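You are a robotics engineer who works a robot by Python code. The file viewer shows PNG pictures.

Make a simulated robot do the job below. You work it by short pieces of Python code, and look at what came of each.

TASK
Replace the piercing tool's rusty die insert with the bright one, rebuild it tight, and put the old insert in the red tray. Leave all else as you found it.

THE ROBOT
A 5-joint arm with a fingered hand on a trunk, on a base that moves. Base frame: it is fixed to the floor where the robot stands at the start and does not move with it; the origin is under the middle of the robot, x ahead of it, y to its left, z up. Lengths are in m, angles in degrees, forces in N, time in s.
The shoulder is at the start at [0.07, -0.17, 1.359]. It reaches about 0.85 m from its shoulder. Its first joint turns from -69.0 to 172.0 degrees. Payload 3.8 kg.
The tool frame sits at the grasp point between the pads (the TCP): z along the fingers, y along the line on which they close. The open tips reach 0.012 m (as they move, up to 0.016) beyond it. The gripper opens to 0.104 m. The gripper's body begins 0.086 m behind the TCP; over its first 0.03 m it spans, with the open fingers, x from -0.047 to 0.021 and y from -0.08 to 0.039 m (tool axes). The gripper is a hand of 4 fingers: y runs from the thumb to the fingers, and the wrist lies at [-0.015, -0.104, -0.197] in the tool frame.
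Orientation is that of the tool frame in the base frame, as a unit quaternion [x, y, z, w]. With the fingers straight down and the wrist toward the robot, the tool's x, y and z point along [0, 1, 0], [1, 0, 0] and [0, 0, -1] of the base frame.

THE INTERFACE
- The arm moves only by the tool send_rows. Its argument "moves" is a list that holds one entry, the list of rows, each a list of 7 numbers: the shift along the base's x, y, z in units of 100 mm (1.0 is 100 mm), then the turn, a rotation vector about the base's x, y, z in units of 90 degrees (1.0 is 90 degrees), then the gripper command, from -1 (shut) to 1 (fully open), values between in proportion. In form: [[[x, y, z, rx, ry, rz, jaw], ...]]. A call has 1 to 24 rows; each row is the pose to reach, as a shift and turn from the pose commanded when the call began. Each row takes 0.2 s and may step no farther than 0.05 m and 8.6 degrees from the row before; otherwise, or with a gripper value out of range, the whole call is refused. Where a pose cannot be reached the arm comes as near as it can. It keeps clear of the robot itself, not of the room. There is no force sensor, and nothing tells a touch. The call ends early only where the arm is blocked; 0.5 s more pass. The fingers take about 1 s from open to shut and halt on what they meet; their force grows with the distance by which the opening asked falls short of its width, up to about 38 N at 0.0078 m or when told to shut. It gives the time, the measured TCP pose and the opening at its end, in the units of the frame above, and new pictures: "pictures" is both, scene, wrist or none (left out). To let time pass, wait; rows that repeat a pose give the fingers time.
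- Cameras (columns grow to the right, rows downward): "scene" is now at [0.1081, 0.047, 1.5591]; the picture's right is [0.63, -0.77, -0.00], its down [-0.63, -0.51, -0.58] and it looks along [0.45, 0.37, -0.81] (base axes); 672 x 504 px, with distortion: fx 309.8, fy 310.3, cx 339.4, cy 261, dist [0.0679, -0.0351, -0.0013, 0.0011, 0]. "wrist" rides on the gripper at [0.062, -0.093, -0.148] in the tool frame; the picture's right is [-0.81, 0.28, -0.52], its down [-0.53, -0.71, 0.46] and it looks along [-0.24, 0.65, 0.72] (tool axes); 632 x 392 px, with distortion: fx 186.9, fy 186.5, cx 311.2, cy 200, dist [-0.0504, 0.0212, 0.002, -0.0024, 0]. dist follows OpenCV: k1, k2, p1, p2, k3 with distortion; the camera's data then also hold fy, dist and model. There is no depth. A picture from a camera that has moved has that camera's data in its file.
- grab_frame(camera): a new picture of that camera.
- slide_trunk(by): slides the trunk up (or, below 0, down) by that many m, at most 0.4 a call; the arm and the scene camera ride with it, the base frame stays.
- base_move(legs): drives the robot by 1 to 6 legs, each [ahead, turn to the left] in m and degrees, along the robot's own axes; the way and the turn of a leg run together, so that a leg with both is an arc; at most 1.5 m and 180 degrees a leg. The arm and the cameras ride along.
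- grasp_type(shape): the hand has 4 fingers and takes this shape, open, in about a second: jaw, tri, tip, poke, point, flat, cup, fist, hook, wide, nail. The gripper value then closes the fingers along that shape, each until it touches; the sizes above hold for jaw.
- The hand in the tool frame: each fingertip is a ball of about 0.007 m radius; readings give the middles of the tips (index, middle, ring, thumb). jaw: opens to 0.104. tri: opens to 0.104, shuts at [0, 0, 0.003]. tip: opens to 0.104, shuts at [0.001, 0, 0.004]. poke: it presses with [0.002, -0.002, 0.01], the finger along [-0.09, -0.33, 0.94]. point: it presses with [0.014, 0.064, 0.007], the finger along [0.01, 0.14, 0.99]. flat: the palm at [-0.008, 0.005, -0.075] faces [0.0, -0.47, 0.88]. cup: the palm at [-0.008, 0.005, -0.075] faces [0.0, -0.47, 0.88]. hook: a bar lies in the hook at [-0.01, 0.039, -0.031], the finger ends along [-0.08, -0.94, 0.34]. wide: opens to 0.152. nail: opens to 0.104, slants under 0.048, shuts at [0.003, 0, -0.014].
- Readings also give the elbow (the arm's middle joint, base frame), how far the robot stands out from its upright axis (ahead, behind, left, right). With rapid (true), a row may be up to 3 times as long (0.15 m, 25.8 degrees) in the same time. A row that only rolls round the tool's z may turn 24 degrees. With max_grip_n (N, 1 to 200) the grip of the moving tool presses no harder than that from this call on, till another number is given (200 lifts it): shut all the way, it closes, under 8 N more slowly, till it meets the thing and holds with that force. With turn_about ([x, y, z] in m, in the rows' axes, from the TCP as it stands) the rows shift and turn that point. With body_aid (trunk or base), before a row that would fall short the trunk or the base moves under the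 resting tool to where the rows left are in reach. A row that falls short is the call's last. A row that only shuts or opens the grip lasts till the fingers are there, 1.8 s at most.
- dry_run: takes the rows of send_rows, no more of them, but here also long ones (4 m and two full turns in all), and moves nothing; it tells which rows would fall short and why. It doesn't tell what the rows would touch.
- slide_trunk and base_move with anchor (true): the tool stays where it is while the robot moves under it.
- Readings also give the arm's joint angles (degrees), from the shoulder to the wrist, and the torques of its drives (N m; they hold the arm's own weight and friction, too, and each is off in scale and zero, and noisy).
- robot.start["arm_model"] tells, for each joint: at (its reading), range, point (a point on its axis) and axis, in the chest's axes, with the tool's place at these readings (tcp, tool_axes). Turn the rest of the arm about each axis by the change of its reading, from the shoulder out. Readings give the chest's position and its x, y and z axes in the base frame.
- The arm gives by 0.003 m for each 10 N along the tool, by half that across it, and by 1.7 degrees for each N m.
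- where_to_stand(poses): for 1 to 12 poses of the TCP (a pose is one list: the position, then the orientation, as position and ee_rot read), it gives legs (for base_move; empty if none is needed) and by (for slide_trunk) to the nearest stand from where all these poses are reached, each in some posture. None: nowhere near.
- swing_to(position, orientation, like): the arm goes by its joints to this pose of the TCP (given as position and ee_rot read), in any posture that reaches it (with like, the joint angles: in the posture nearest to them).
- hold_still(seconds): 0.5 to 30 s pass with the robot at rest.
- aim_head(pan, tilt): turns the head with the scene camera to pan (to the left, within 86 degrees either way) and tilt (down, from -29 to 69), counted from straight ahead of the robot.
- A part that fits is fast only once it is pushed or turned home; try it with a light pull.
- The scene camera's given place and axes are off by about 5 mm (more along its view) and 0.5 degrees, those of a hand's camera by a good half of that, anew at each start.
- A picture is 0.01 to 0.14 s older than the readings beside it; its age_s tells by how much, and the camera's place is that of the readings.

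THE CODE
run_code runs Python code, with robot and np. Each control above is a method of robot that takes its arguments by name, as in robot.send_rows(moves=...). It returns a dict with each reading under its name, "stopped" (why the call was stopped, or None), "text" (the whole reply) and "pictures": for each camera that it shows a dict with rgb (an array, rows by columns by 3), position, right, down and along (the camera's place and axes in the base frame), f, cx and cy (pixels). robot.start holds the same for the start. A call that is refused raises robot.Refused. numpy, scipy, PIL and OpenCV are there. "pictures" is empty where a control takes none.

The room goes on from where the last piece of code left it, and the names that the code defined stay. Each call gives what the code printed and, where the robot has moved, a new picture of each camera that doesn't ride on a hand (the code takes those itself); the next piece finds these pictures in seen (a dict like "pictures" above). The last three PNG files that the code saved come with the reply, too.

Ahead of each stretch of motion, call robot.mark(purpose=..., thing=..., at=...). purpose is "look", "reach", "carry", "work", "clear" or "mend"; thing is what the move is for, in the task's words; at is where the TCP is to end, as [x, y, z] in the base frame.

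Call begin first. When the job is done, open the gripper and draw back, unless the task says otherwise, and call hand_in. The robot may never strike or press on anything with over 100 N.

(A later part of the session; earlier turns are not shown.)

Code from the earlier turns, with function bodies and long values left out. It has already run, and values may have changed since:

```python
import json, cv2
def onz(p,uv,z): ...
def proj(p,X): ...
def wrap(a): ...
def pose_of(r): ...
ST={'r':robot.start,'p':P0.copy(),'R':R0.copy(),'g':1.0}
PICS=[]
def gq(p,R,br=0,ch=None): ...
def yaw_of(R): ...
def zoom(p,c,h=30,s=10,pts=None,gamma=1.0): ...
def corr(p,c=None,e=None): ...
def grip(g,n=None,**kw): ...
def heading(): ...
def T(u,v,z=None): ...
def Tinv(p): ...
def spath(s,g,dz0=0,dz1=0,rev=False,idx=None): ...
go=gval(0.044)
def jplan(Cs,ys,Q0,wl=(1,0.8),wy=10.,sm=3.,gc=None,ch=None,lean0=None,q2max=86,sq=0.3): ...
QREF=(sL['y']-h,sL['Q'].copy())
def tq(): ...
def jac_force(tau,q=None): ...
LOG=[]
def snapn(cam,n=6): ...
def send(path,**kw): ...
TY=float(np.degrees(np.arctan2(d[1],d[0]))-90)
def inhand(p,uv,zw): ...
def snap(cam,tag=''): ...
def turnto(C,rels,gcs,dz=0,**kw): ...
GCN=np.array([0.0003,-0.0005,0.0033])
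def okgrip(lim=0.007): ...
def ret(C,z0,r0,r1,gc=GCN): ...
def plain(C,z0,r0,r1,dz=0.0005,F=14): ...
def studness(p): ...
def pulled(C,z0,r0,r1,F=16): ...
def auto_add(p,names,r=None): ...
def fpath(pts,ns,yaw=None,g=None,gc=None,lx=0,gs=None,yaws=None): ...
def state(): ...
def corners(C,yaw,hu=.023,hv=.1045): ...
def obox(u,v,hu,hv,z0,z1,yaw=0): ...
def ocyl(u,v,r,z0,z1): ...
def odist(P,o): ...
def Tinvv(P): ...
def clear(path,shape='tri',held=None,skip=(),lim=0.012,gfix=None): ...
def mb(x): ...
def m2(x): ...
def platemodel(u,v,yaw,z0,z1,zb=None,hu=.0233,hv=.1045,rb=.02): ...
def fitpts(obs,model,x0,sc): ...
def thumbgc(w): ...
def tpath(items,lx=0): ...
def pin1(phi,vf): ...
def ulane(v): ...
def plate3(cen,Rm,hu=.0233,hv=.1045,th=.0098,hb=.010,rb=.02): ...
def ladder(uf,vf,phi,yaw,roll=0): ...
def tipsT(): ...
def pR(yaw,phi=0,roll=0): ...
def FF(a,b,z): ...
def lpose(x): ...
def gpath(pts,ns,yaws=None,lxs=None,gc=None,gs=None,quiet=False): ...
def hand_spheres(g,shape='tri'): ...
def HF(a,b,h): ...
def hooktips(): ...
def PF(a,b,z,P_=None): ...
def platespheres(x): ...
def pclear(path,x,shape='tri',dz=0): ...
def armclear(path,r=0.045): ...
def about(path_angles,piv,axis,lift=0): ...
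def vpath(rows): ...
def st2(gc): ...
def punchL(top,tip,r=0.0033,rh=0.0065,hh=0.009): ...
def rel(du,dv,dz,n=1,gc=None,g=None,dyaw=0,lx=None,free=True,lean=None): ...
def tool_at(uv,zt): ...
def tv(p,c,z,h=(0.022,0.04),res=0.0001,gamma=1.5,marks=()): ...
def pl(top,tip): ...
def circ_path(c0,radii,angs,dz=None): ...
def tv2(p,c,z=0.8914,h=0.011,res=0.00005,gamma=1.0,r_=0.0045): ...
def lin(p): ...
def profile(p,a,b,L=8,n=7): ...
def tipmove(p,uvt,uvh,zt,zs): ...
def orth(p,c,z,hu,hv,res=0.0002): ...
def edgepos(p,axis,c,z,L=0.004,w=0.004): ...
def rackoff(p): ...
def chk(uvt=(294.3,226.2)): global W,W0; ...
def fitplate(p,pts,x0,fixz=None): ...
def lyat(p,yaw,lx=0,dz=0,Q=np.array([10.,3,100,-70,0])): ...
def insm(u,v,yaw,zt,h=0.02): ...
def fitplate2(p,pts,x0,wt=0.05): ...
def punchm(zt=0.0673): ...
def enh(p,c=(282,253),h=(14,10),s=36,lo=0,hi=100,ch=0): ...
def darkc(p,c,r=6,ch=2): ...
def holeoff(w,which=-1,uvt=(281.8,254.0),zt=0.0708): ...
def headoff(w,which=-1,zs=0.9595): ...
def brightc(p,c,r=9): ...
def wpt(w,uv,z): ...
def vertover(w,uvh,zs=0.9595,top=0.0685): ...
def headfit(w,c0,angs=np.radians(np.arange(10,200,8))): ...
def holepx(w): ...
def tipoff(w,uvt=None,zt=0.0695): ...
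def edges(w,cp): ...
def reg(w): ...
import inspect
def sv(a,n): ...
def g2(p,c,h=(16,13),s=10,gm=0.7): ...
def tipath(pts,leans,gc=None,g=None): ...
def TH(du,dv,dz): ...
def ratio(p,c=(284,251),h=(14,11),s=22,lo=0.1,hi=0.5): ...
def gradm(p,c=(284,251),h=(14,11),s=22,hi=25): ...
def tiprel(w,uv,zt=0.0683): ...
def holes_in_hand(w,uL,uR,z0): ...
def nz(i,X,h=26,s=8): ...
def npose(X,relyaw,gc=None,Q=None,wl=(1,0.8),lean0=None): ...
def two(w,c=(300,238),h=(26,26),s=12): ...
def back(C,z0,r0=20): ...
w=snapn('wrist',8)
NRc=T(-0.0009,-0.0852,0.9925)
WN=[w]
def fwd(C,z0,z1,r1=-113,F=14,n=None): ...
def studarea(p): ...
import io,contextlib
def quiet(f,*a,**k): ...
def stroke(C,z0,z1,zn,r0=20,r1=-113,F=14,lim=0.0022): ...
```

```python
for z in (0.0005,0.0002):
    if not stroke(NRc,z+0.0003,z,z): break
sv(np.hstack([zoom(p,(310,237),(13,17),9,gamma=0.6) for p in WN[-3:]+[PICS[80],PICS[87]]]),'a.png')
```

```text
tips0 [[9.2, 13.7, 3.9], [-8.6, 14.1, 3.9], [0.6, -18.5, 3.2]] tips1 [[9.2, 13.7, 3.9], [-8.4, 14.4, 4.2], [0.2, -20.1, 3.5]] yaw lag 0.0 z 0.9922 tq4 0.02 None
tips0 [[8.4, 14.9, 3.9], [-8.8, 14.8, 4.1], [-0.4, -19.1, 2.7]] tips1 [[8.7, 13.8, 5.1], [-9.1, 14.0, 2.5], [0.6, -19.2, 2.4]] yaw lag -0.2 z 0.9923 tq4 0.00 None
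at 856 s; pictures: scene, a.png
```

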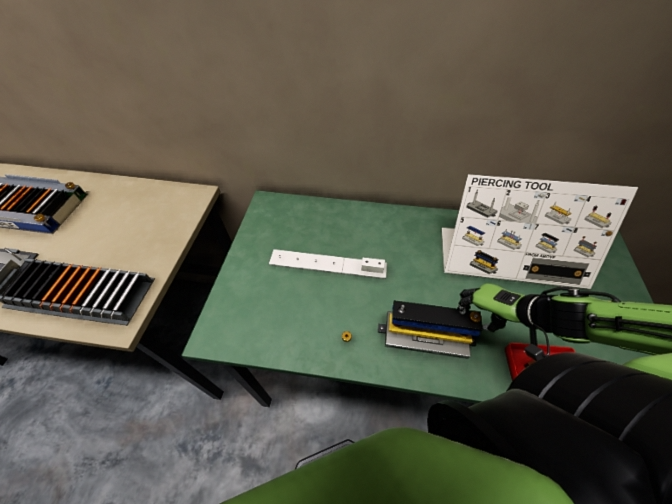

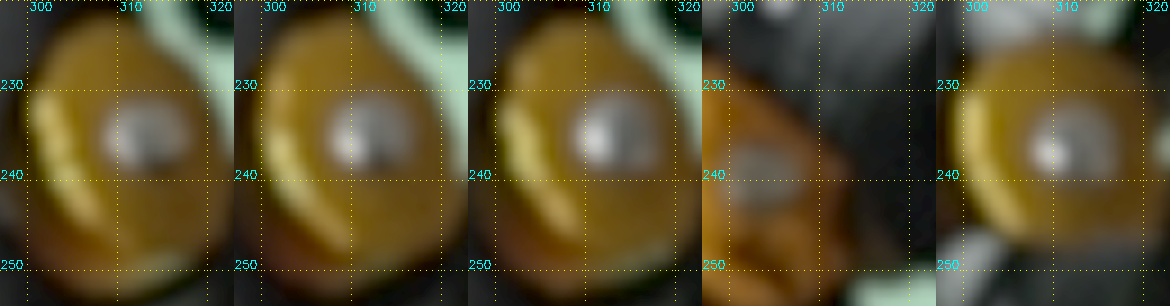

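```python
def rep(tag=''):
    f=np.array(ST['r']['fingertips']); P,R=pose_of(ST['r'])
    print(tag,'rel %.0f'%(yaw_of(ST['R'])-heading()),'tips',(f[[0,1,3]]*1000).round(1).tolist(),'lag %.1f'%wrap(yaw_of(R)-yaw_of(ST['R'])),'give',((Tinv(P)-Tinv(ST['p']))*1000).round(1),'tq',np.round(tq(),2),'open',ST['r']['opening'],ST['r']['stopped']); return f
def plan_cw(C,z,r1=-113):
    a=ST['p']+ST['R']@GCN; rr=yaw_of(ST['R'])-heading(); n=int(np.ceil(abs(r1-rr)/8.1))+1; rl=np.linspace(rr,r1,n); k=np.minimum(1,np.linspace(0,4,n))[:,None]
    Q0=np.stack([np.interp(rl,QREF[0],QREF[1][:,j]) for j in range(5)],1)
    s=jplan(a+(C+[0,0,z]-a)*k,rl+heading(),Q0,gc=GCN); assert s['e']<3e-4; return spath(s,-1)
def feel(pa,f0,cuts=(5,9,13,17),lim=0.0022):
    i=0
    for j in cuts:
        quiet(send,pa[i:j]); i=j; f=rep()
        if abs(f[3,0]-f0[3,0])>lim or not okgrip(): print('RESISTANCE'); return pa[j:],True
    return [],False
quiet(grip,-1,16); f0=rep('closed'); pa=plan_cw(NRc,0.0); rest,hit=feel(pa,f0)
w=snapn('wrist',8); sv(zoom(w,(310,238),(30,28),12,gamma=0.6),'a.png')
```

```text
closed rel 20 tips [[10.0, 11.3, 3.8], [-7.7, 14.8, 3.8], [-0.7, -19.7, 1.5]] lag 0.3 give [ 1.1  1.2 -0.6] tq [-0.15  9.86  0.74  0.04  0.01] open 0.0166 None
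 rel -19 tips [[8.7, 12.7, 3.9], [-8.0, 14.5, 3.8], [-0.7, -19.7, 1.5]] lag 0.4 give [0.8 1.6 0.5] tq [-0.92 10.87  0.71 -0.74 -0.09] open 0.0168 None
 rel -50 tips [[9.2, 13.4, 4.0], [-7.9, 15.3, 3.9], [-0.7, -19.7, 1.5]] lag 0.5 give [ 2.2  1.  -1.2] tq [-3.15  7.87  3.1  -0.5  -0.07] open 0.0166 None
 rel -82 tips [[9.8, 11.5, 3.8], [-7.9, 15.3, 3.9], [-3.5, -18.8, 1.4]] lag 0.5 give [2.  0.3 0.4] tq [-0.7  10.02  4.26 -0.92  0.13] open 0.0161 None
RESISTANCE
at 862 s; pictures: scene, a.png
```

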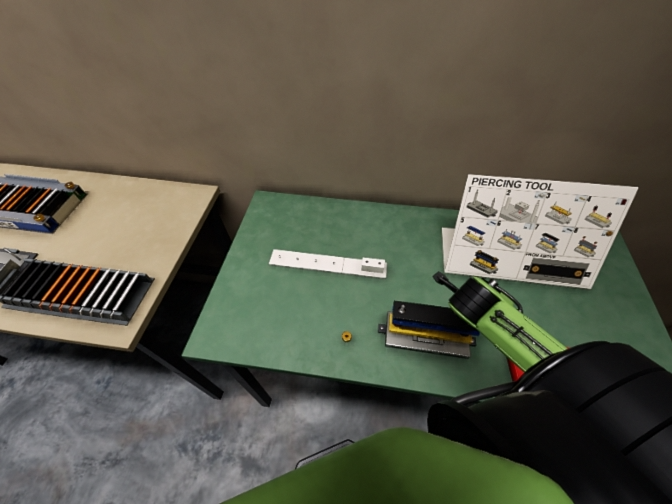

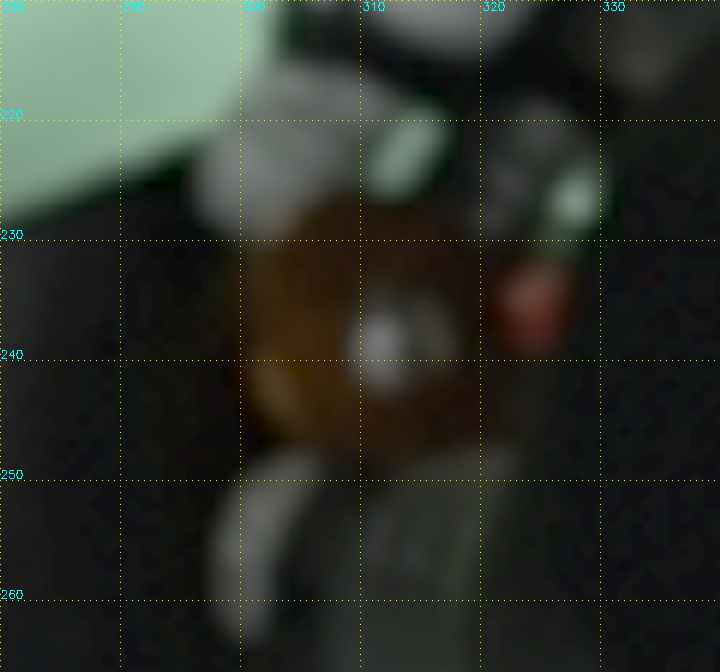

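```python
quiet(send,rest[:2]); f=rep()
if okgrip(0.006): quiet(send,rest[2:4]); f=rep()
w=snapn('wrist',8); sv(zoom(w,(310,238),(30,28),12,gamma=0.6),'a.png')
```

```text
rel -97 tips [[9.8, 11.5, 3.8], [-8.9, 14.3, 4.0], [-3.5, -18.8, 1.4]] lag 0.8 give [2.4 0.2 0.5] tq [ 0.72 10.66  3.85 -1.26  0.1 ] open 0.016 None
 rel -113 tips [[11.2, 10.2, 3.8], [-8.9, 14.0, 4.3], [-3.5, -18.8, 1.4]] lag 1.0 give [2.4 0.2 0.6] tq [ 1.68  9.02  3.32 -1.56  0.04] open 0.0144 None
at 863 s; pictures: scene, a.png
```

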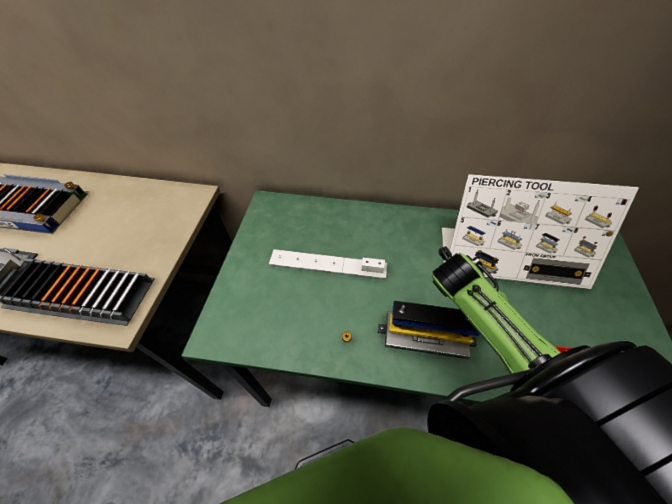

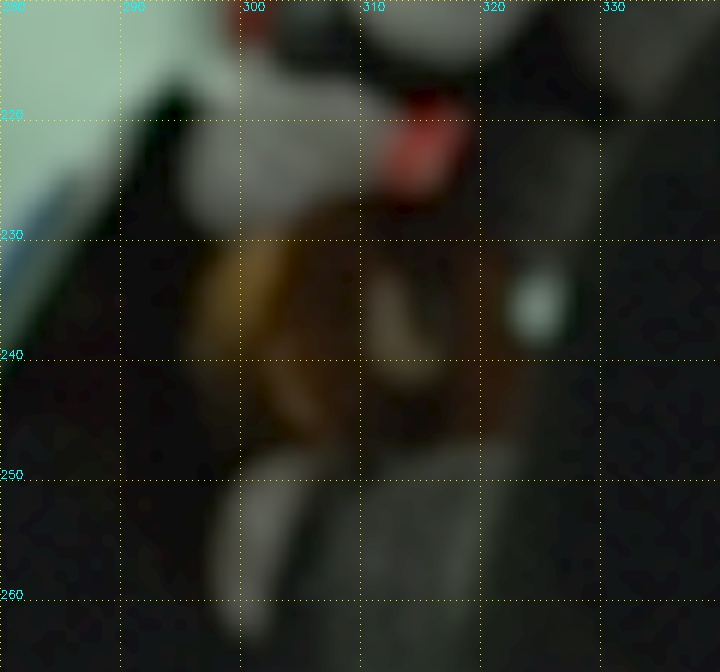

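```python
quiet(send,[(ST['p'],ST['R'],go)]); quiet(back,NRc,0.0,-5); rep('open'); WN.append(snapn('wrist',8))
quiet(grip,-1,18); f0=rep('closed'); pa=plan_cw(NRc,0.0); WS=[snapn('wrist',8)]
i=0
for j in (2,4,6):
    quiet(send,pa[i:j]); i=j; f=rep(); WS.append(snapn('wrist',8))
    if not okgrip(0.0055): break
rest=pa[i:]
sv(np.hstack([zoom(p,(309,238),(17,22),7,gamma=0.6) for p in WN[-1:]+WS]),'a.png')
```

```text
open rel -5 tips [[8.7, 30.5, 4.8], [-8.6, 29.1, 4.3], [-0.1, -28.7, 2.3]] lag 0.3 give [ 0.2 -0.7  0.2] tq [1.23 9.97 2.3  0.13 0.01] open 0.045 None
closed rel -5 tips [[9.9, 14.8, 3.7], [-9.5, 14.5, 4.3], [-0.4, -17.0, 2.2]] lag 0.0 give [ 0.9 -0.2  0.3] tq [ 0.51  9.84  2.11  0.08 -0.01] open 0.0168 None
 rel -20 tips [[9.6, 13.4, 3.7], [-9.1, 15.6, 4.1], [-4.0, -16.8, 2.1]] lag 0.2 give [ 0.6  1.7 -1.1] tq [ 0.34 11.01  1.09 -0.78  0.14] open 0.0159 None
 rel -36 tips [[9.6, 13.4, 3.7], [-9.1, 15.6, 4.1], [-5.3, -16.3, 2.4]] lag 0.5 give [ 0.5 -0.4 -0.2] tq [-1.36 10.45  3.54 -0.09  0.16] open 0.0151 None
 rel -51 tips [[9.6, 13.4, 3.7], [-9.7, 11.1, 2.8], [-5.9, -16.7, 1.0]] lag 0.6 give [-0.4 -2.1 -1. ] tq [0.96 9.94 4.65 0.25 0.37] open 0.0143 None
at 873 s; pictures: scene, a.png
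```

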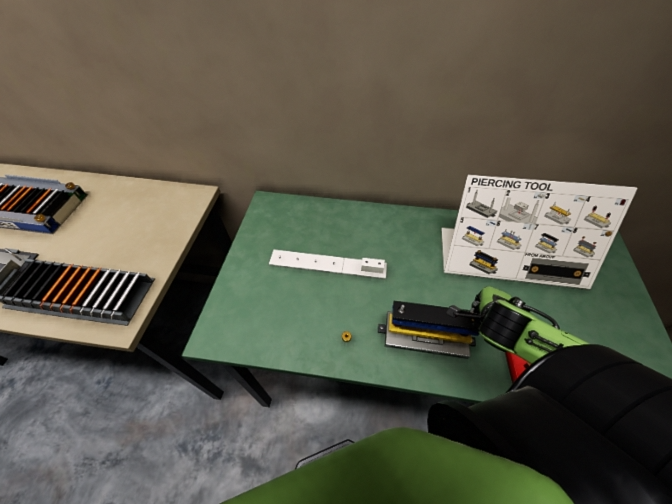

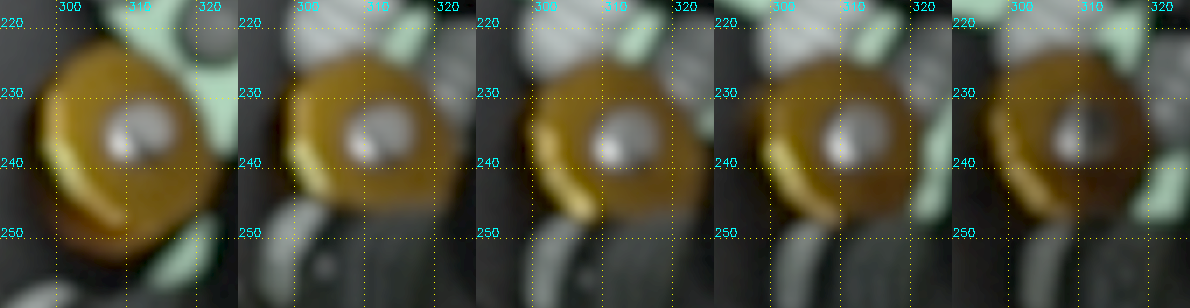

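```python
def lean_turn(C,rels,dxs,z=0.0):
    out=[];Q=gq(ST['p'],ST['R'])[1]
    for r_,dx in zip(rels,dxs):
        s=jplan(np.array([C+[0,0,z]]),np.array([r_+heading()]),Q[None],gc=GCN+[dx/1e3,0,0]); Q=s['Q'][0]; assert s['e']<3e-4; out.append((s['P'][0],s['R'][0],ST['g']))
    return out
WS=[WS[-1]]
for rels,dxs in (((-56,-61),(2,4)),((-68,-75),(5,6)),((-82,-89),(6,6))):
    quiet(send,lean_turn(NRc,rels,dxs)); f=rep(); WS.append(snapn('wrist',8))
    if not okgrip(0.007): break
sv(np.hstack([zoom(p,(307,238),(20,22),7,gamma=0.6) for p in WS]),'a.png')
```

```text
rel -61 tips [[7.8, 15.2, 5.0], [-9.0, 5.6, -0.2], [-2.2, -14.3, 1.3]] lag 0.2 give [-2.  -3.9 -2.5] tq [3.49 8.62 6.04 1.68 0.43] open 0.0133 None
 rel -75 tips [[8.6, 15.3, 5.3], [-10.1, 3.0, -1.2], [-6.2, -9.1, 0.1]] lag 0.1 give [-2.4 -2.7 -1.2] tq [4.09 8.99 6.85 1.55 0.23] open 0.0091 None
at 875 s; pictures: scene, a.png
```

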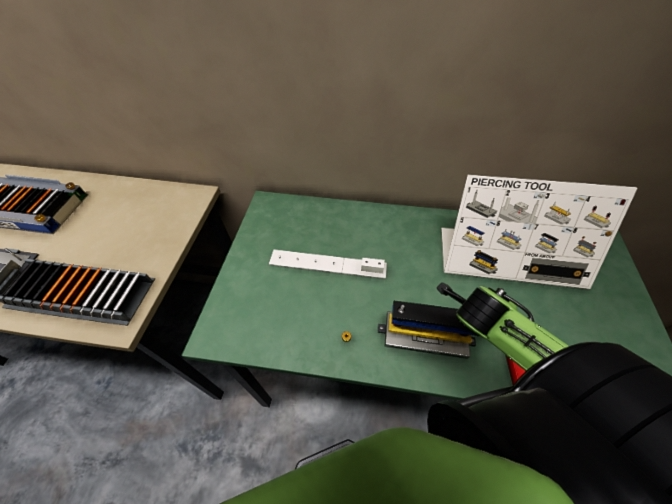

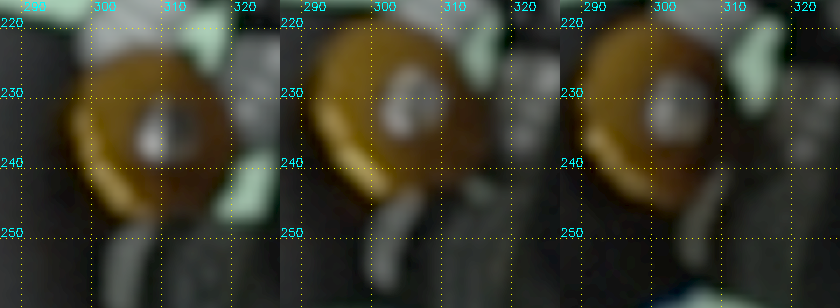

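```python
quiet(send,[(ST['p'],ST['R'],go)]); quiet(back,NRc,0.0,-5); rep('open'); WN.append(snapn('wrist',16))
sv(np.hstack([zoom(p,(308,237),(20,20),15,gamma=0.6) for p in WN[-2:]]),'a.png')
sv(np.hstack([zoom(p,(308,237),(20,20),15,gamma=0.6) for p in (PICS[83],WN[-1])]),'b.png')
```

```text
open rel -5 tips [[9.3, 30.3, 4.0], [-8.3, 28.2, 3.4], [-0.1, -30.4, 3.6]] lag 0.3 give [-0.1 -0.7 -1.2] tq [ 0.75 10.88  2.48  0.25  0.16] open 0.0441 None
at 878 s; pictures: scene, a.png, b.png
```

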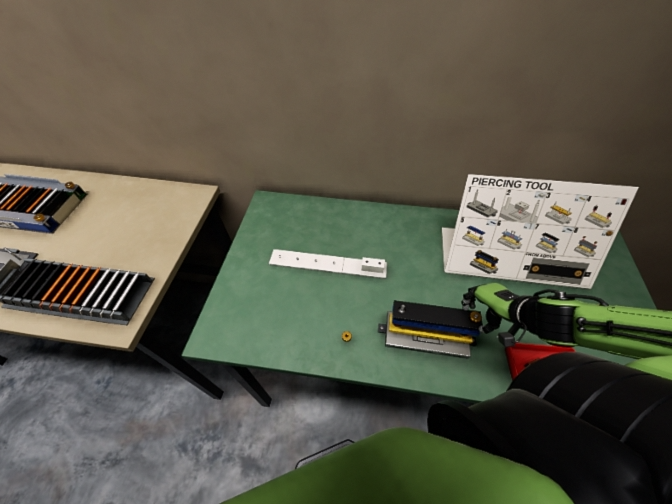

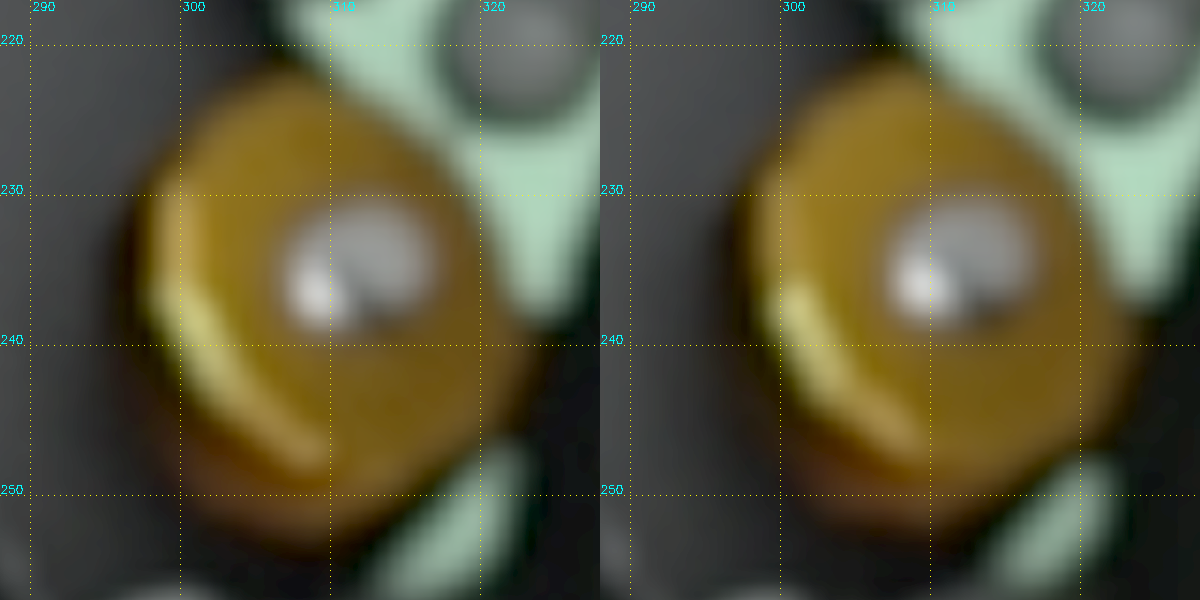

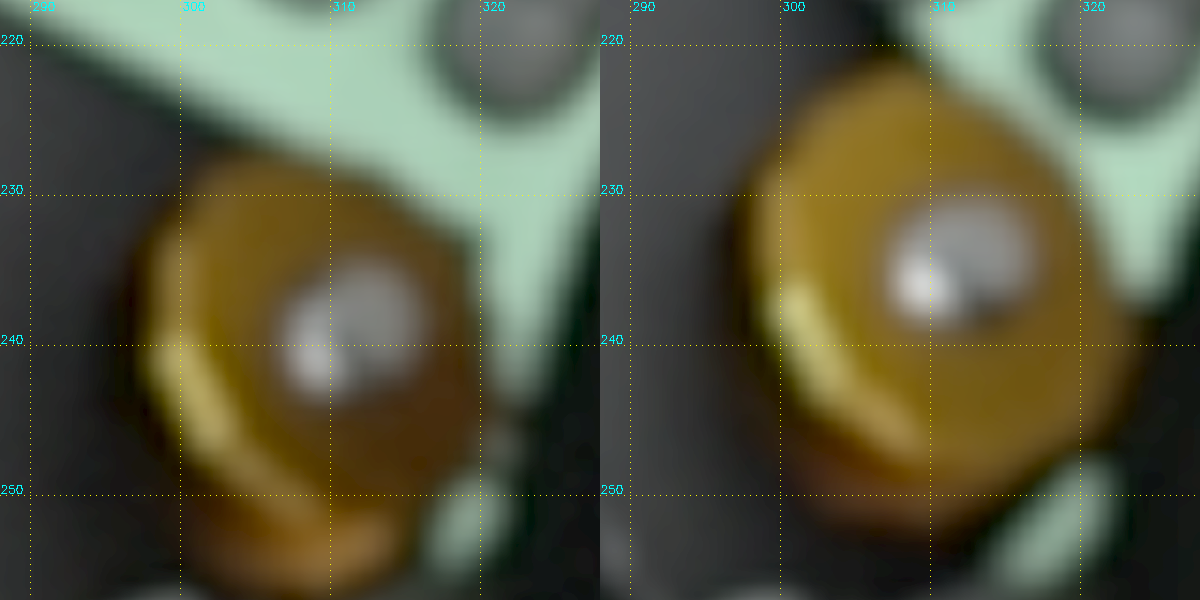

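```python
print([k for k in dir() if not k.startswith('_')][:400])
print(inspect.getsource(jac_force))
for i in (23,24,25,26,27,79,80,81,82,83,84,85,86,87):
    p=PICS[i]; print(i,[k for k in p.keys()] if i==23 else '', p.get('t'))
sv(np.vstack([np.hstack([zoom(PICS[i],(308,238),(24,24),5,gamma=0.55) for i in ii]) for ii in ((24,25,26,27,28),(79,80,82,83,84),(85,86,87,88,89))]),'a.png')
```

```text
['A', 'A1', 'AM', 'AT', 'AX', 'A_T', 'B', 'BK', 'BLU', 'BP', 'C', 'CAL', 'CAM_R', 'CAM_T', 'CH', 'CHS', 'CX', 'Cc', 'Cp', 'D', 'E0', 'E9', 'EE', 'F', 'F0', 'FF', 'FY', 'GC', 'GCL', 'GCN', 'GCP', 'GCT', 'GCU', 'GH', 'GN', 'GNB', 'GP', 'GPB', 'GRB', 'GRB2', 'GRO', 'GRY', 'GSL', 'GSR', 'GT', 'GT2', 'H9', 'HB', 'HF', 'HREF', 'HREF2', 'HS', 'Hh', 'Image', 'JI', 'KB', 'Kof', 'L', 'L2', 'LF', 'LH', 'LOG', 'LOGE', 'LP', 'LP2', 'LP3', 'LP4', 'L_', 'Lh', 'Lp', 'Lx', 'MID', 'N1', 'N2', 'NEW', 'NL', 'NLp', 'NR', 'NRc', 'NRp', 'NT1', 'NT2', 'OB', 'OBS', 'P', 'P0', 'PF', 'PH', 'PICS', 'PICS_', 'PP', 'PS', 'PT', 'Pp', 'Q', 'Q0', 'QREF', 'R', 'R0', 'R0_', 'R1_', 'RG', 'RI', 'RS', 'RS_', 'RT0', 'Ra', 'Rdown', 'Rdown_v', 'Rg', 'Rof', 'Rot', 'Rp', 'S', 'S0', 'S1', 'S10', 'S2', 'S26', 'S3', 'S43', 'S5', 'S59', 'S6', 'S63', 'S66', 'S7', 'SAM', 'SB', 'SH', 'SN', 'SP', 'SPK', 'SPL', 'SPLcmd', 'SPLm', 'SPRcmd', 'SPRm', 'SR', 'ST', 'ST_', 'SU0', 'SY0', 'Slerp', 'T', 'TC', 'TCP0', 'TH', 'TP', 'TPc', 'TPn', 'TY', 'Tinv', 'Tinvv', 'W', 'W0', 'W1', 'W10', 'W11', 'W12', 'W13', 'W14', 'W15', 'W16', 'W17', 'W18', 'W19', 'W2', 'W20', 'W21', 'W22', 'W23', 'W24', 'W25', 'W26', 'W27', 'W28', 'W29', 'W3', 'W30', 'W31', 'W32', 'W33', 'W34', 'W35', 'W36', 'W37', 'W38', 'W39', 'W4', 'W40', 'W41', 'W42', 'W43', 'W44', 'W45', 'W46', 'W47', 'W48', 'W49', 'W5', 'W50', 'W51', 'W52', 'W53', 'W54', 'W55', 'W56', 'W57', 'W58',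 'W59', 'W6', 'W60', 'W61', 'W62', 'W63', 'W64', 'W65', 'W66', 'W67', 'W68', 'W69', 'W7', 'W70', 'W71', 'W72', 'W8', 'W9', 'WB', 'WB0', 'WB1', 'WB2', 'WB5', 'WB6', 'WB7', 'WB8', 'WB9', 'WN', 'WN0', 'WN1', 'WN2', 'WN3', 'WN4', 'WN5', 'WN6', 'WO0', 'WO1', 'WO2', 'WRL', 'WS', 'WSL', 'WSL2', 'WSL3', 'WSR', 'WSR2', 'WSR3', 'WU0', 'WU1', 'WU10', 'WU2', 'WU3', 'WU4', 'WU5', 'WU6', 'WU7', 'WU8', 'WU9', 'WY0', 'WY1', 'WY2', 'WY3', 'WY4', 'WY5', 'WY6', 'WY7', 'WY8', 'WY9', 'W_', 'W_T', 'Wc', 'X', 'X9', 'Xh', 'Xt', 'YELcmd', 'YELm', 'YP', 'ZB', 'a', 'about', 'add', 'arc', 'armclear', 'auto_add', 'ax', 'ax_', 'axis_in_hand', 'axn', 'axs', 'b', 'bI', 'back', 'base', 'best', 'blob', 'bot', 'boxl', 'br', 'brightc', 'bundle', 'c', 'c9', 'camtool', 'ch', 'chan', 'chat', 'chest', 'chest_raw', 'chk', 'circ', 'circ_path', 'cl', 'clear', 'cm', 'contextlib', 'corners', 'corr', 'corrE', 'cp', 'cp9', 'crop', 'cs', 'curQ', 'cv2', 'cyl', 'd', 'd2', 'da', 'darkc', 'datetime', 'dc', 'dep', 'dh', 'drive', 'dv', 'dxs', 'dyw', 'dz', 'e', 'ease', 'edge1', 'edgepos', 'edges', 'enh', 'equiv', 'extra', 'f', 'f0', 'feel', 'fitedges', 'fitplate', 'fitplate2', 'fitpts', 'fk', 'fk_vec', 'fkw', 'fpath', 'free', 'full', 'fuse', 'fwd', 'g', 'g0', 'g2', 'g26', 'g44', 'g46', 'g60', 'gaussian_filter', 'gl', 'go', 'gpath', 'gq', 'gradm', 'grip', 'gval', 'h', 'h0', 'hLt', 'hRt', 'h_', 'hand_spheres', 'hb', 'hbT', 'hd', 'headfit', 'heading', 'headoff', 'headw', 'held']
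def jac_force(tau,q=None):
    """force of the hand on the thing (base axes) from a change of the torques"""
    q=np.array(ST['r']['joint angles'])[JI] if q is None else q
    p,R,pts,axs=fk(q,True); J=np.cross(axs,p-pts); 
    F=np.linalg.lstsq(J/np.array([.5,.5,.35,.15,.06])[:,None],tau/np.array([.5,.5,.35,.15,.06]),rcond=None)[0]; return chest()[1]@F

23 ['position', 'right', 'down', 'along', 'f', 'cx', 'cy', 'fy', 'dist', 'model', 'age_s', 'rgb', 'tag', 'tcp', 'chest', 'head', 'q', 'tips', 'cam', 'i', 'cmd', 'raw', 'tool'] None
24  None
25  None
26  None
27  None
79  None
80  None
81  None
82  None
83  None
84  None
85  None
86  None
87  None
at 878 s; pictures: a.png
```

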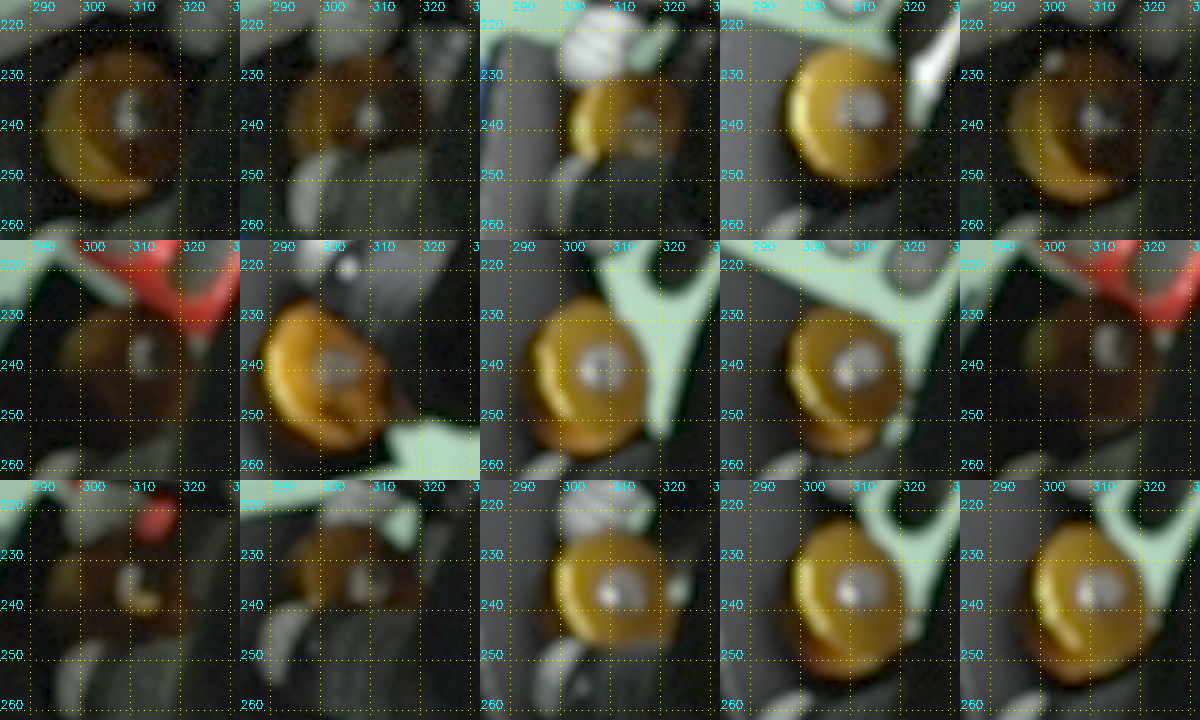

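```python
print(type(LOG),len(LOG)); print(LOG[0].keys() if isinstance(LOG[0],dict) else [type(x) for x in LOG[0]])
for i in (24,25,26,27,29,30,79,80,84,85,86,87):
    p=PICS[i]; P,R=p['tcp']; c=p['cmd']; 
    print(i,'yaw %.0f'%(yaw_of(R)-TY),(np.array(p['tips'])[[0,1,3]]*1000).round(1).tolist(),'cmd gc',Tinv(c[0]+c[1]@GCN).round(4),'give tool',(R.T@(P-c[0])*1000).round(1),'lag %.1f'%wrap(yaw_of(R)-yaw_of(c[1])))
```

```text
<class 'list'> 6
[<class 'dict'>, <class 'dict'>, <class 'numpy.ndarray'>]
24 yaw -57 [[9.5, 31.5, 3.8], [-8.7, 30.5, 4.1], [1.3, -31.1, 3.0]] cmd gc [0.0006 0.0852 0.9935] give tool [-1.   0.1 -0.1] lag 0.2
25 yaw -57 [[9.1, 14.4, 4.7], [-10.0, 14.3, 2.8], [0.6, -17.0, 2.5]] cmd gc [0.0006 0.0852 0.9935] give tool [-0.4 -0.4 -1.6] lag 0.3
26 yaw 73 [[7.6, 10.4, 1.4], [-12.2, 15.6, 3.2], [-2.1, -18.1, 2.9]] cmd gc [0.0001 0.0852 0.994 ] give tool [ 6.5 -0.4 -0.2] lag 0.4
27 yaw 73 [[8.3, 28.7, 3.9], [-9.5, 28.2, 3.1], [-0.5, -28.5, 2.9]] cmd gc [0.0001 0.0852 0.994 ] give tool [0.1 0.3 1.1] lag 0.3
29 yaw 62 [[9.2, 14.0, 4.0], [-9.7, 13.2, 2.3], [-1.2, -18.6, 2.9]] cmd gc [0.0001 0.0852 0.9935] give tool [ 0.4  0.8 -0. ] lag -0.3
30 yaw 62 [[8.9, 28.7, 4.0], [-8.4, 29.1, 4.8], [0.6, -30.2, 2.9]] cmd gc [0.0001 0.0852 0.9935] give tool [-0.7 -0.3 -0.7] lag -0.3
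79 yaw -83 [[9.1, 28.5, 5.5], [-9.0, 29.1, 3.5], [1.0, -29.6, 3.0]] cmd gc [ 0.0011 -0.0843  0.9935] give tool [1.3 0.5 1.2] lag -0.1
80 yaw 49 [[8.4, 8.7, 5.4], [-9.8, -4.2, 0.1], [16.3, 10.7, -5.3]] cmd gc [ 0.0006 -0.0841  0.994 ] give tool [-6.9  6.4  0.3] lag -0.2
84 yaw -84 [[9.1, 28.6, 4.0], [-6.9, 29.0, 3.8], [0.0, -29.1, 2.7]] cmd gc [ 0.0011 -0.0843  0.9935] give tool [ 1.2 -0.1  0.3] lag -0.4
85 yaw -83 [[10.4, 13.2, 4.5], [-8.9, 13.4, 2.6], [-0.4, -18.8, 3.2]] cmd gc [-0.0017 -0.0856  0.9925] give tool [ 0.7 -1.7  1. ] lag -0.3
86 yaw -44 [[8.3, 16.1, 5.1], [-10.0, 8.5, 1.9], [9.5, -16.0, 1.1]] cmd gc [-0.0015 -0.0863  0.9926] give tool [-2.2 -0.4  0.8] lag -0.4
87 yaw 50 [[9.1, 15.2, 3.9], [-7.9, 15.1, 5.3], [-0.4, -19.1, 3.1]] cmd gc [-0.0007 -0.0857  0.9932] give tool [-0.4  0.6  1. ] lag 0.1
at 878 s; pictures: none, as the robot has not moved
```

```python
from scipy.ndimage import map_coordinates
wa=[p for p in PICS if p['rgb'].shape[1]==632]
for k,p in enumerate(wa[-14:]): print(p['i'],'rel %.0f'%(yaw_of(p['tcp'][1])-heading()),'open' if p['tips'][3][1]<-0.025 else 'held')
def unwrap(p,cpx,zt=0.9975,r0=0.009,r1=0.016,na=720,nr=42):
    cp=corr(p); c=onz(cp,cpx,zt); A=np.radians(TY+np.arange(na)*360/na); Rr=np.linspace(r1,r0,nr)
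    X=c+np.stack([np.outer(Rr,np.cos(A)),np.outer(Rr,np.sin(A)),np.zeros((nr,na))],-1); u=proj(cp,X.reshape(-1,3))
    return np.stack([map_coordinates(p['rgb'][...,k].astype('f4'),[u[:,1],u[:,0]],order=3).reshape(nr,na) for k in range(3)],-1)
def showun(L,name='a.png',gm=0.6):
    rows=[]
    for p,c in L:
        im=(255*np.clip(unwrap(p,c,na=1260,nr=70)/200,0,1)**gm).astype('u1').copy()
        for a in range(0,360,30): im[::5,int(a*3.5)]=(0,255,255); cv2.putText(im,str(a),(int(a*3.5)+2,66),0,0.35,(0,255,255))
        cv2.putText(im,str(p['i']),(2,12),0,0.45,(255,255,255)); rows+=[im,np.zeros((3,1260,3),'u1')]
    sv(np.vstack(rows),name)
def rimfit(p,c0,zt=0.9975):
    """centre of the nut's top face from its brass outline on the far side and the lit chamfer"""
    return np.array(c0,float)
showun([(WN[-2],(310.2,235.6)),(WN[-1],(310.0,235.0))]+[(p,c) for p,c in zip(wa[-7:-3],((311.2,236.5),(311.2,237.3),(310.5,236.6),(309.3,235.7)))])
```

```text
364 rel 20 open
365 rel 20 open
366 rel 20 open
367 rel 20 open
368 rel -81 held
369 rel -112 held
370 rel -5 open
371 rel -5 held
372 rel -20 held
373 rel -35 held
374 rel -51 held
375 rel -61 held
376 rel -75 held
377 rel -5 open
at 878 s; pictures: a.png
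```

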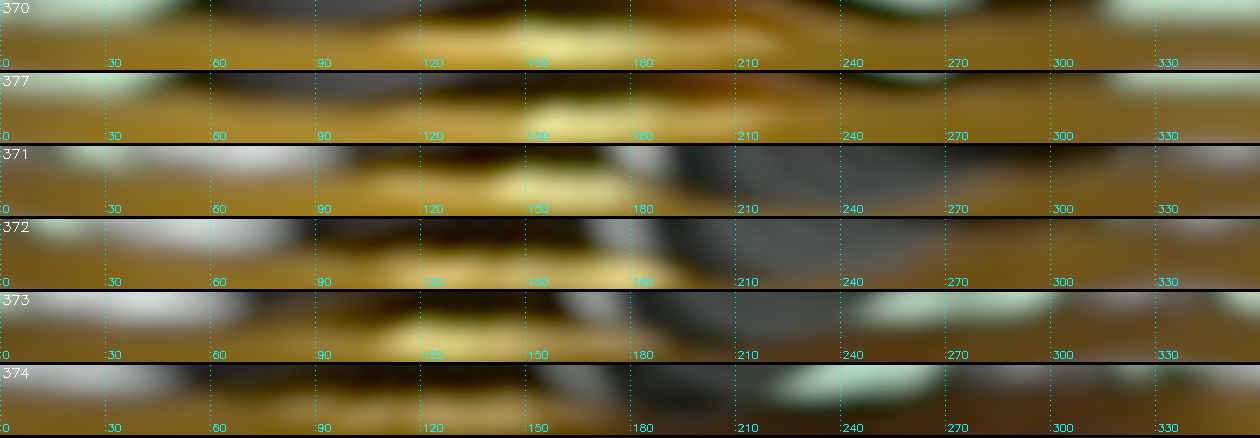

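```python
def nutc(p,c0,zt=0.9975):
    """centre of the top face: the lit chamfer must lie at one radius"""
    c=np.array(c0,float); best=None
    for dx in np.arange(-2,2.1,0.5):
        for dy in np.arange(-2,2.1,0.5):
            U=unwrap(p,c+[dx,dy],zt,na=72,nr=15)[...,0]; sc=U[5:9].mean(0)-U[0:2].mean(0); sc=np.clip(sc,0,None).sum()
            if best is None or sc>best[0]: best=(sc,c+[dx,dy])
    return best[1]
showun([(p,np.array(studarea(p)[1:])+[-0.3,-0.3]) for p in WN[:11]],'a.png')
showun([(PICS[76],(426,332)),(PICS[78],(301,245.5)),(PICS[79],(310.5,238)),(PICS[82],(305.5,240)),(PICS[83],(310,240)),(PICS[85],(310,236.5)),(PICS[86],(308,236)),(PICS[87],(310.5,237)),(PICS[88],(310,237)),(PICS[368],(311.5,239)),(PICS[369],(312,238))],'b.png',gm=0.5)
```

```text
at 878 s; pictures: a.png, b.png
```

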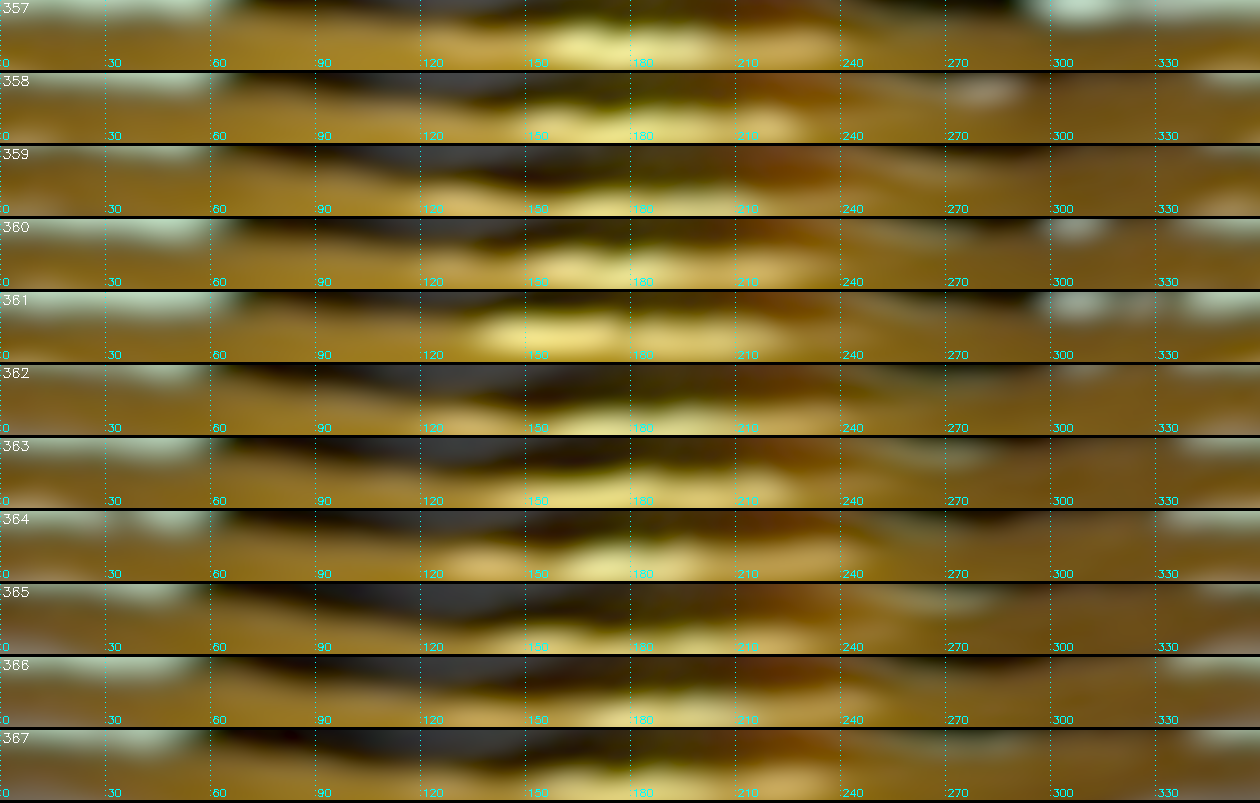

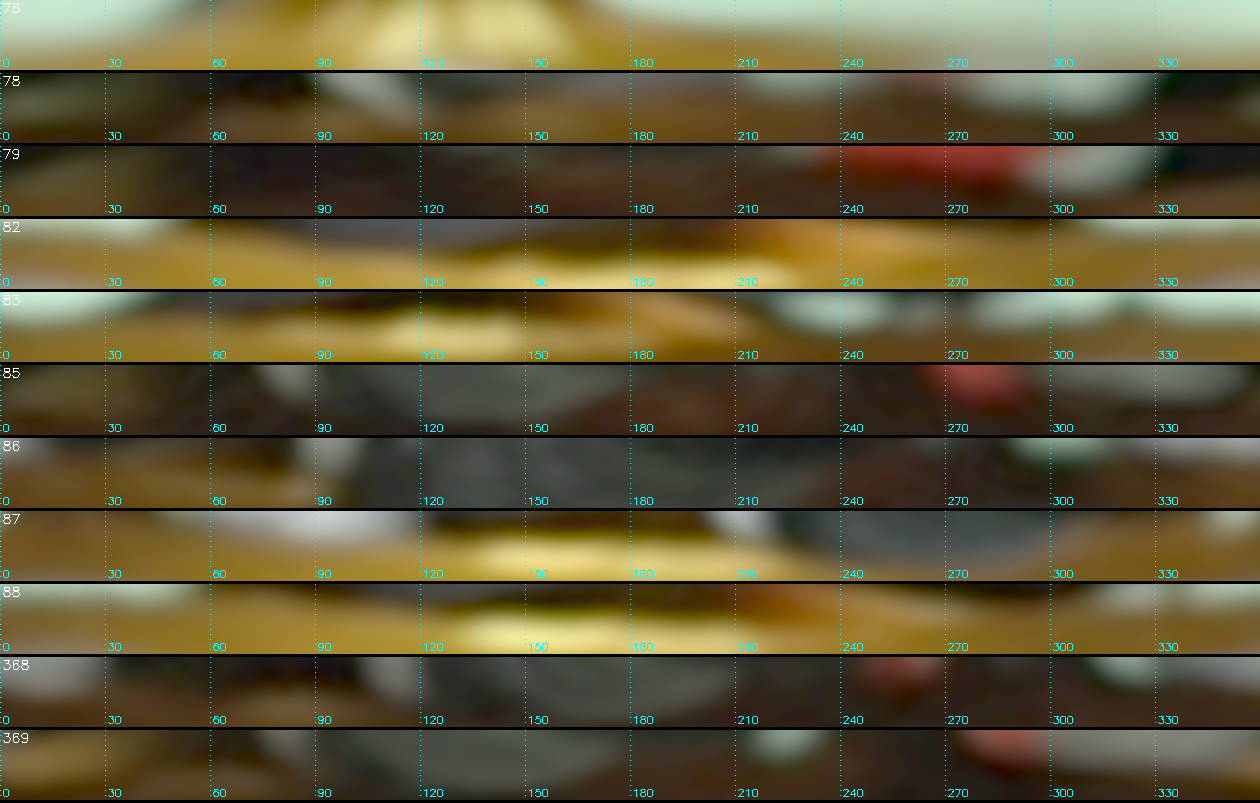

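```python
pa=lean_turn(NRc,(-5,),(-2,)); quiet(send,pa); quiet(grip,-1,30); rep('closed'); WS=[snapn('wrist',8)]
if okgrip(0.0045):
    for rels,dxs in (((-12,),(1.5,)),((-18,),(4.5,))):
        quiet(send,lean_turn(NRc,rels,dxs)); f=rep(); P,R=pose_of(ST['r']); print('   give tool',(R.T@(P-ST['p'])*1000).round(1)); WS.append(snapn('wrist',8))
        if not okgrip(0.006): break
sv(np.hstack([zoom(p,(309,238),(20,22),8,gamma=0.6) for p in WS]),'a.png')
```

```text
closed rel -5 tips [[10.6, 10.8, 4.7], [-9.2, 17.0, 4.9], [0.3, -17.3, 2.7]] lag 0.2 give [-0.7 -0.1 -0.1] tq [ 0.98 10.61  1.53  0.13  0.1 ] open 0.0168 None
 rel -12 tips [[12.9, 11.9, 3.9], [-9.7, 14.1, 2.9], [-0.1, -16.1, 2.5]] lag 0.2 give [-1.1  0.5 -0.1] tq [ 2.42 12.57  0.74 -0.7  -0.04] open 0.014 None
   give tool [ 0.8 -0.9  0.1]
 rel -18 tips [[10.1, 13.3, 4.4], [-8.2, 14.2, 3.9], [-1.6, -16.2, 1.8]] lag 0.5 give [-1.6  4.9 -0.2] tq [-0.17 11.97 -2.81 -2.21 -0.17] open 0.0133 None
   give tool [ 5.1 -0.6  0.2]
at 881 s; pictures: scene, a.png
```

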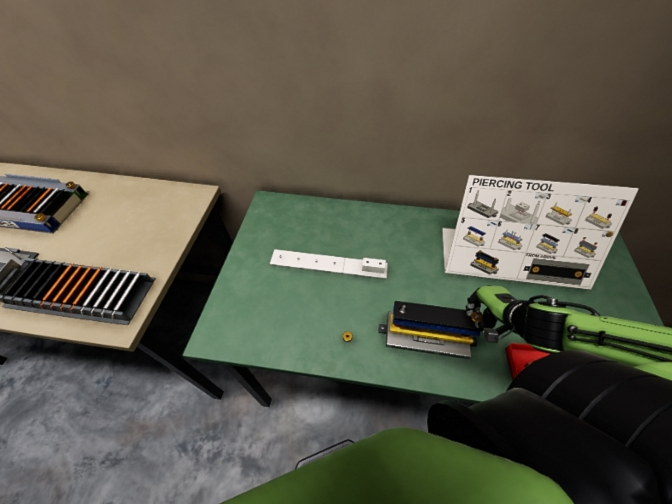

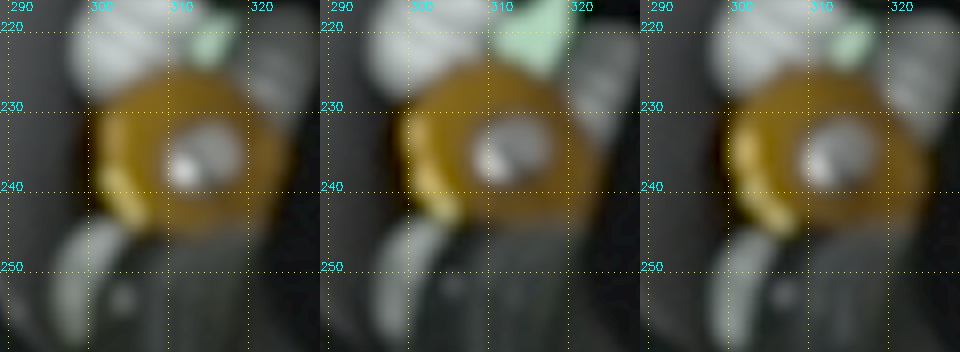

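```python
for rels,dxs in (((-25,),(6,)),((-32,),(6.5,))):
    quiet(send,lean_turn(NRc,rels,dxs)); f=rep(); P,R=pose_of(ST['r']); print('   give tool',(R.T@(P-ST['p'])*1000).round(1)); WS.append(snapn('wrist',8))
    if not okgrip(0.0045): break
sv(np.hstack([zoom(p,(309,238),(17,22),7,gamma=0.6) for p in WS]),'a.png')
def stpx(p):
    f=p['rgb'].astype(float); b=f[226:246,300:320,2]-0.45*f[226:246,300:320,0]; Y,X=np.mgrid[226:246,300:320]; m=np.clip(b-0.3*b[np.hypot(X-312,Y-235.5)<5].max(),0,None)*(np.hypot(X-312,Y-235.5)<6.5); m=np.minimum(m,0.4*m.max())
    return np.array([(m*X).sum(),(m*Y).sum()])/m.sum()
print([stpx(p).round(1) for p in WS+WN[-2:]])
showun([(p,stpx(p)+[-1.3,0.6]) for p in [WN[-1]]+WS],'b.png')
```

```text
rel -25 tips [[8.9, 13.0, 3.2], [-9.5, 16.6, 3.8], [-4.4, -16.4, 1.7]] lag 1.4 give [-1.9  7.9  0.7] tq [-1.   12.75 -4.58 -3.79 -0.16] open 0.0134 None
   give tool [ 8.  -1.1 -0.5]
 rel -32 tips [[10.4, 15.2, 5.0], [-9.2, 8.8, 1.3], [-4.2, -14.3, 0.7]] lag 0.2 give [ 0.3  1.9 -1.3] tq [ 0.85 11.41  2.17 -0.17  0.  ] open 0.013 None
   give tool [1.9 0.1 1.4]
[array([313.7, 236.1]), array([312., 235.]), array([312.5, 235.5]), array([313.7, 236.2]), array([308.5, 233. ]), array([311.3, 234.9]), array([311.1, 234.6])]
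at 883 s; pictures: scene, a.png, b.png
```

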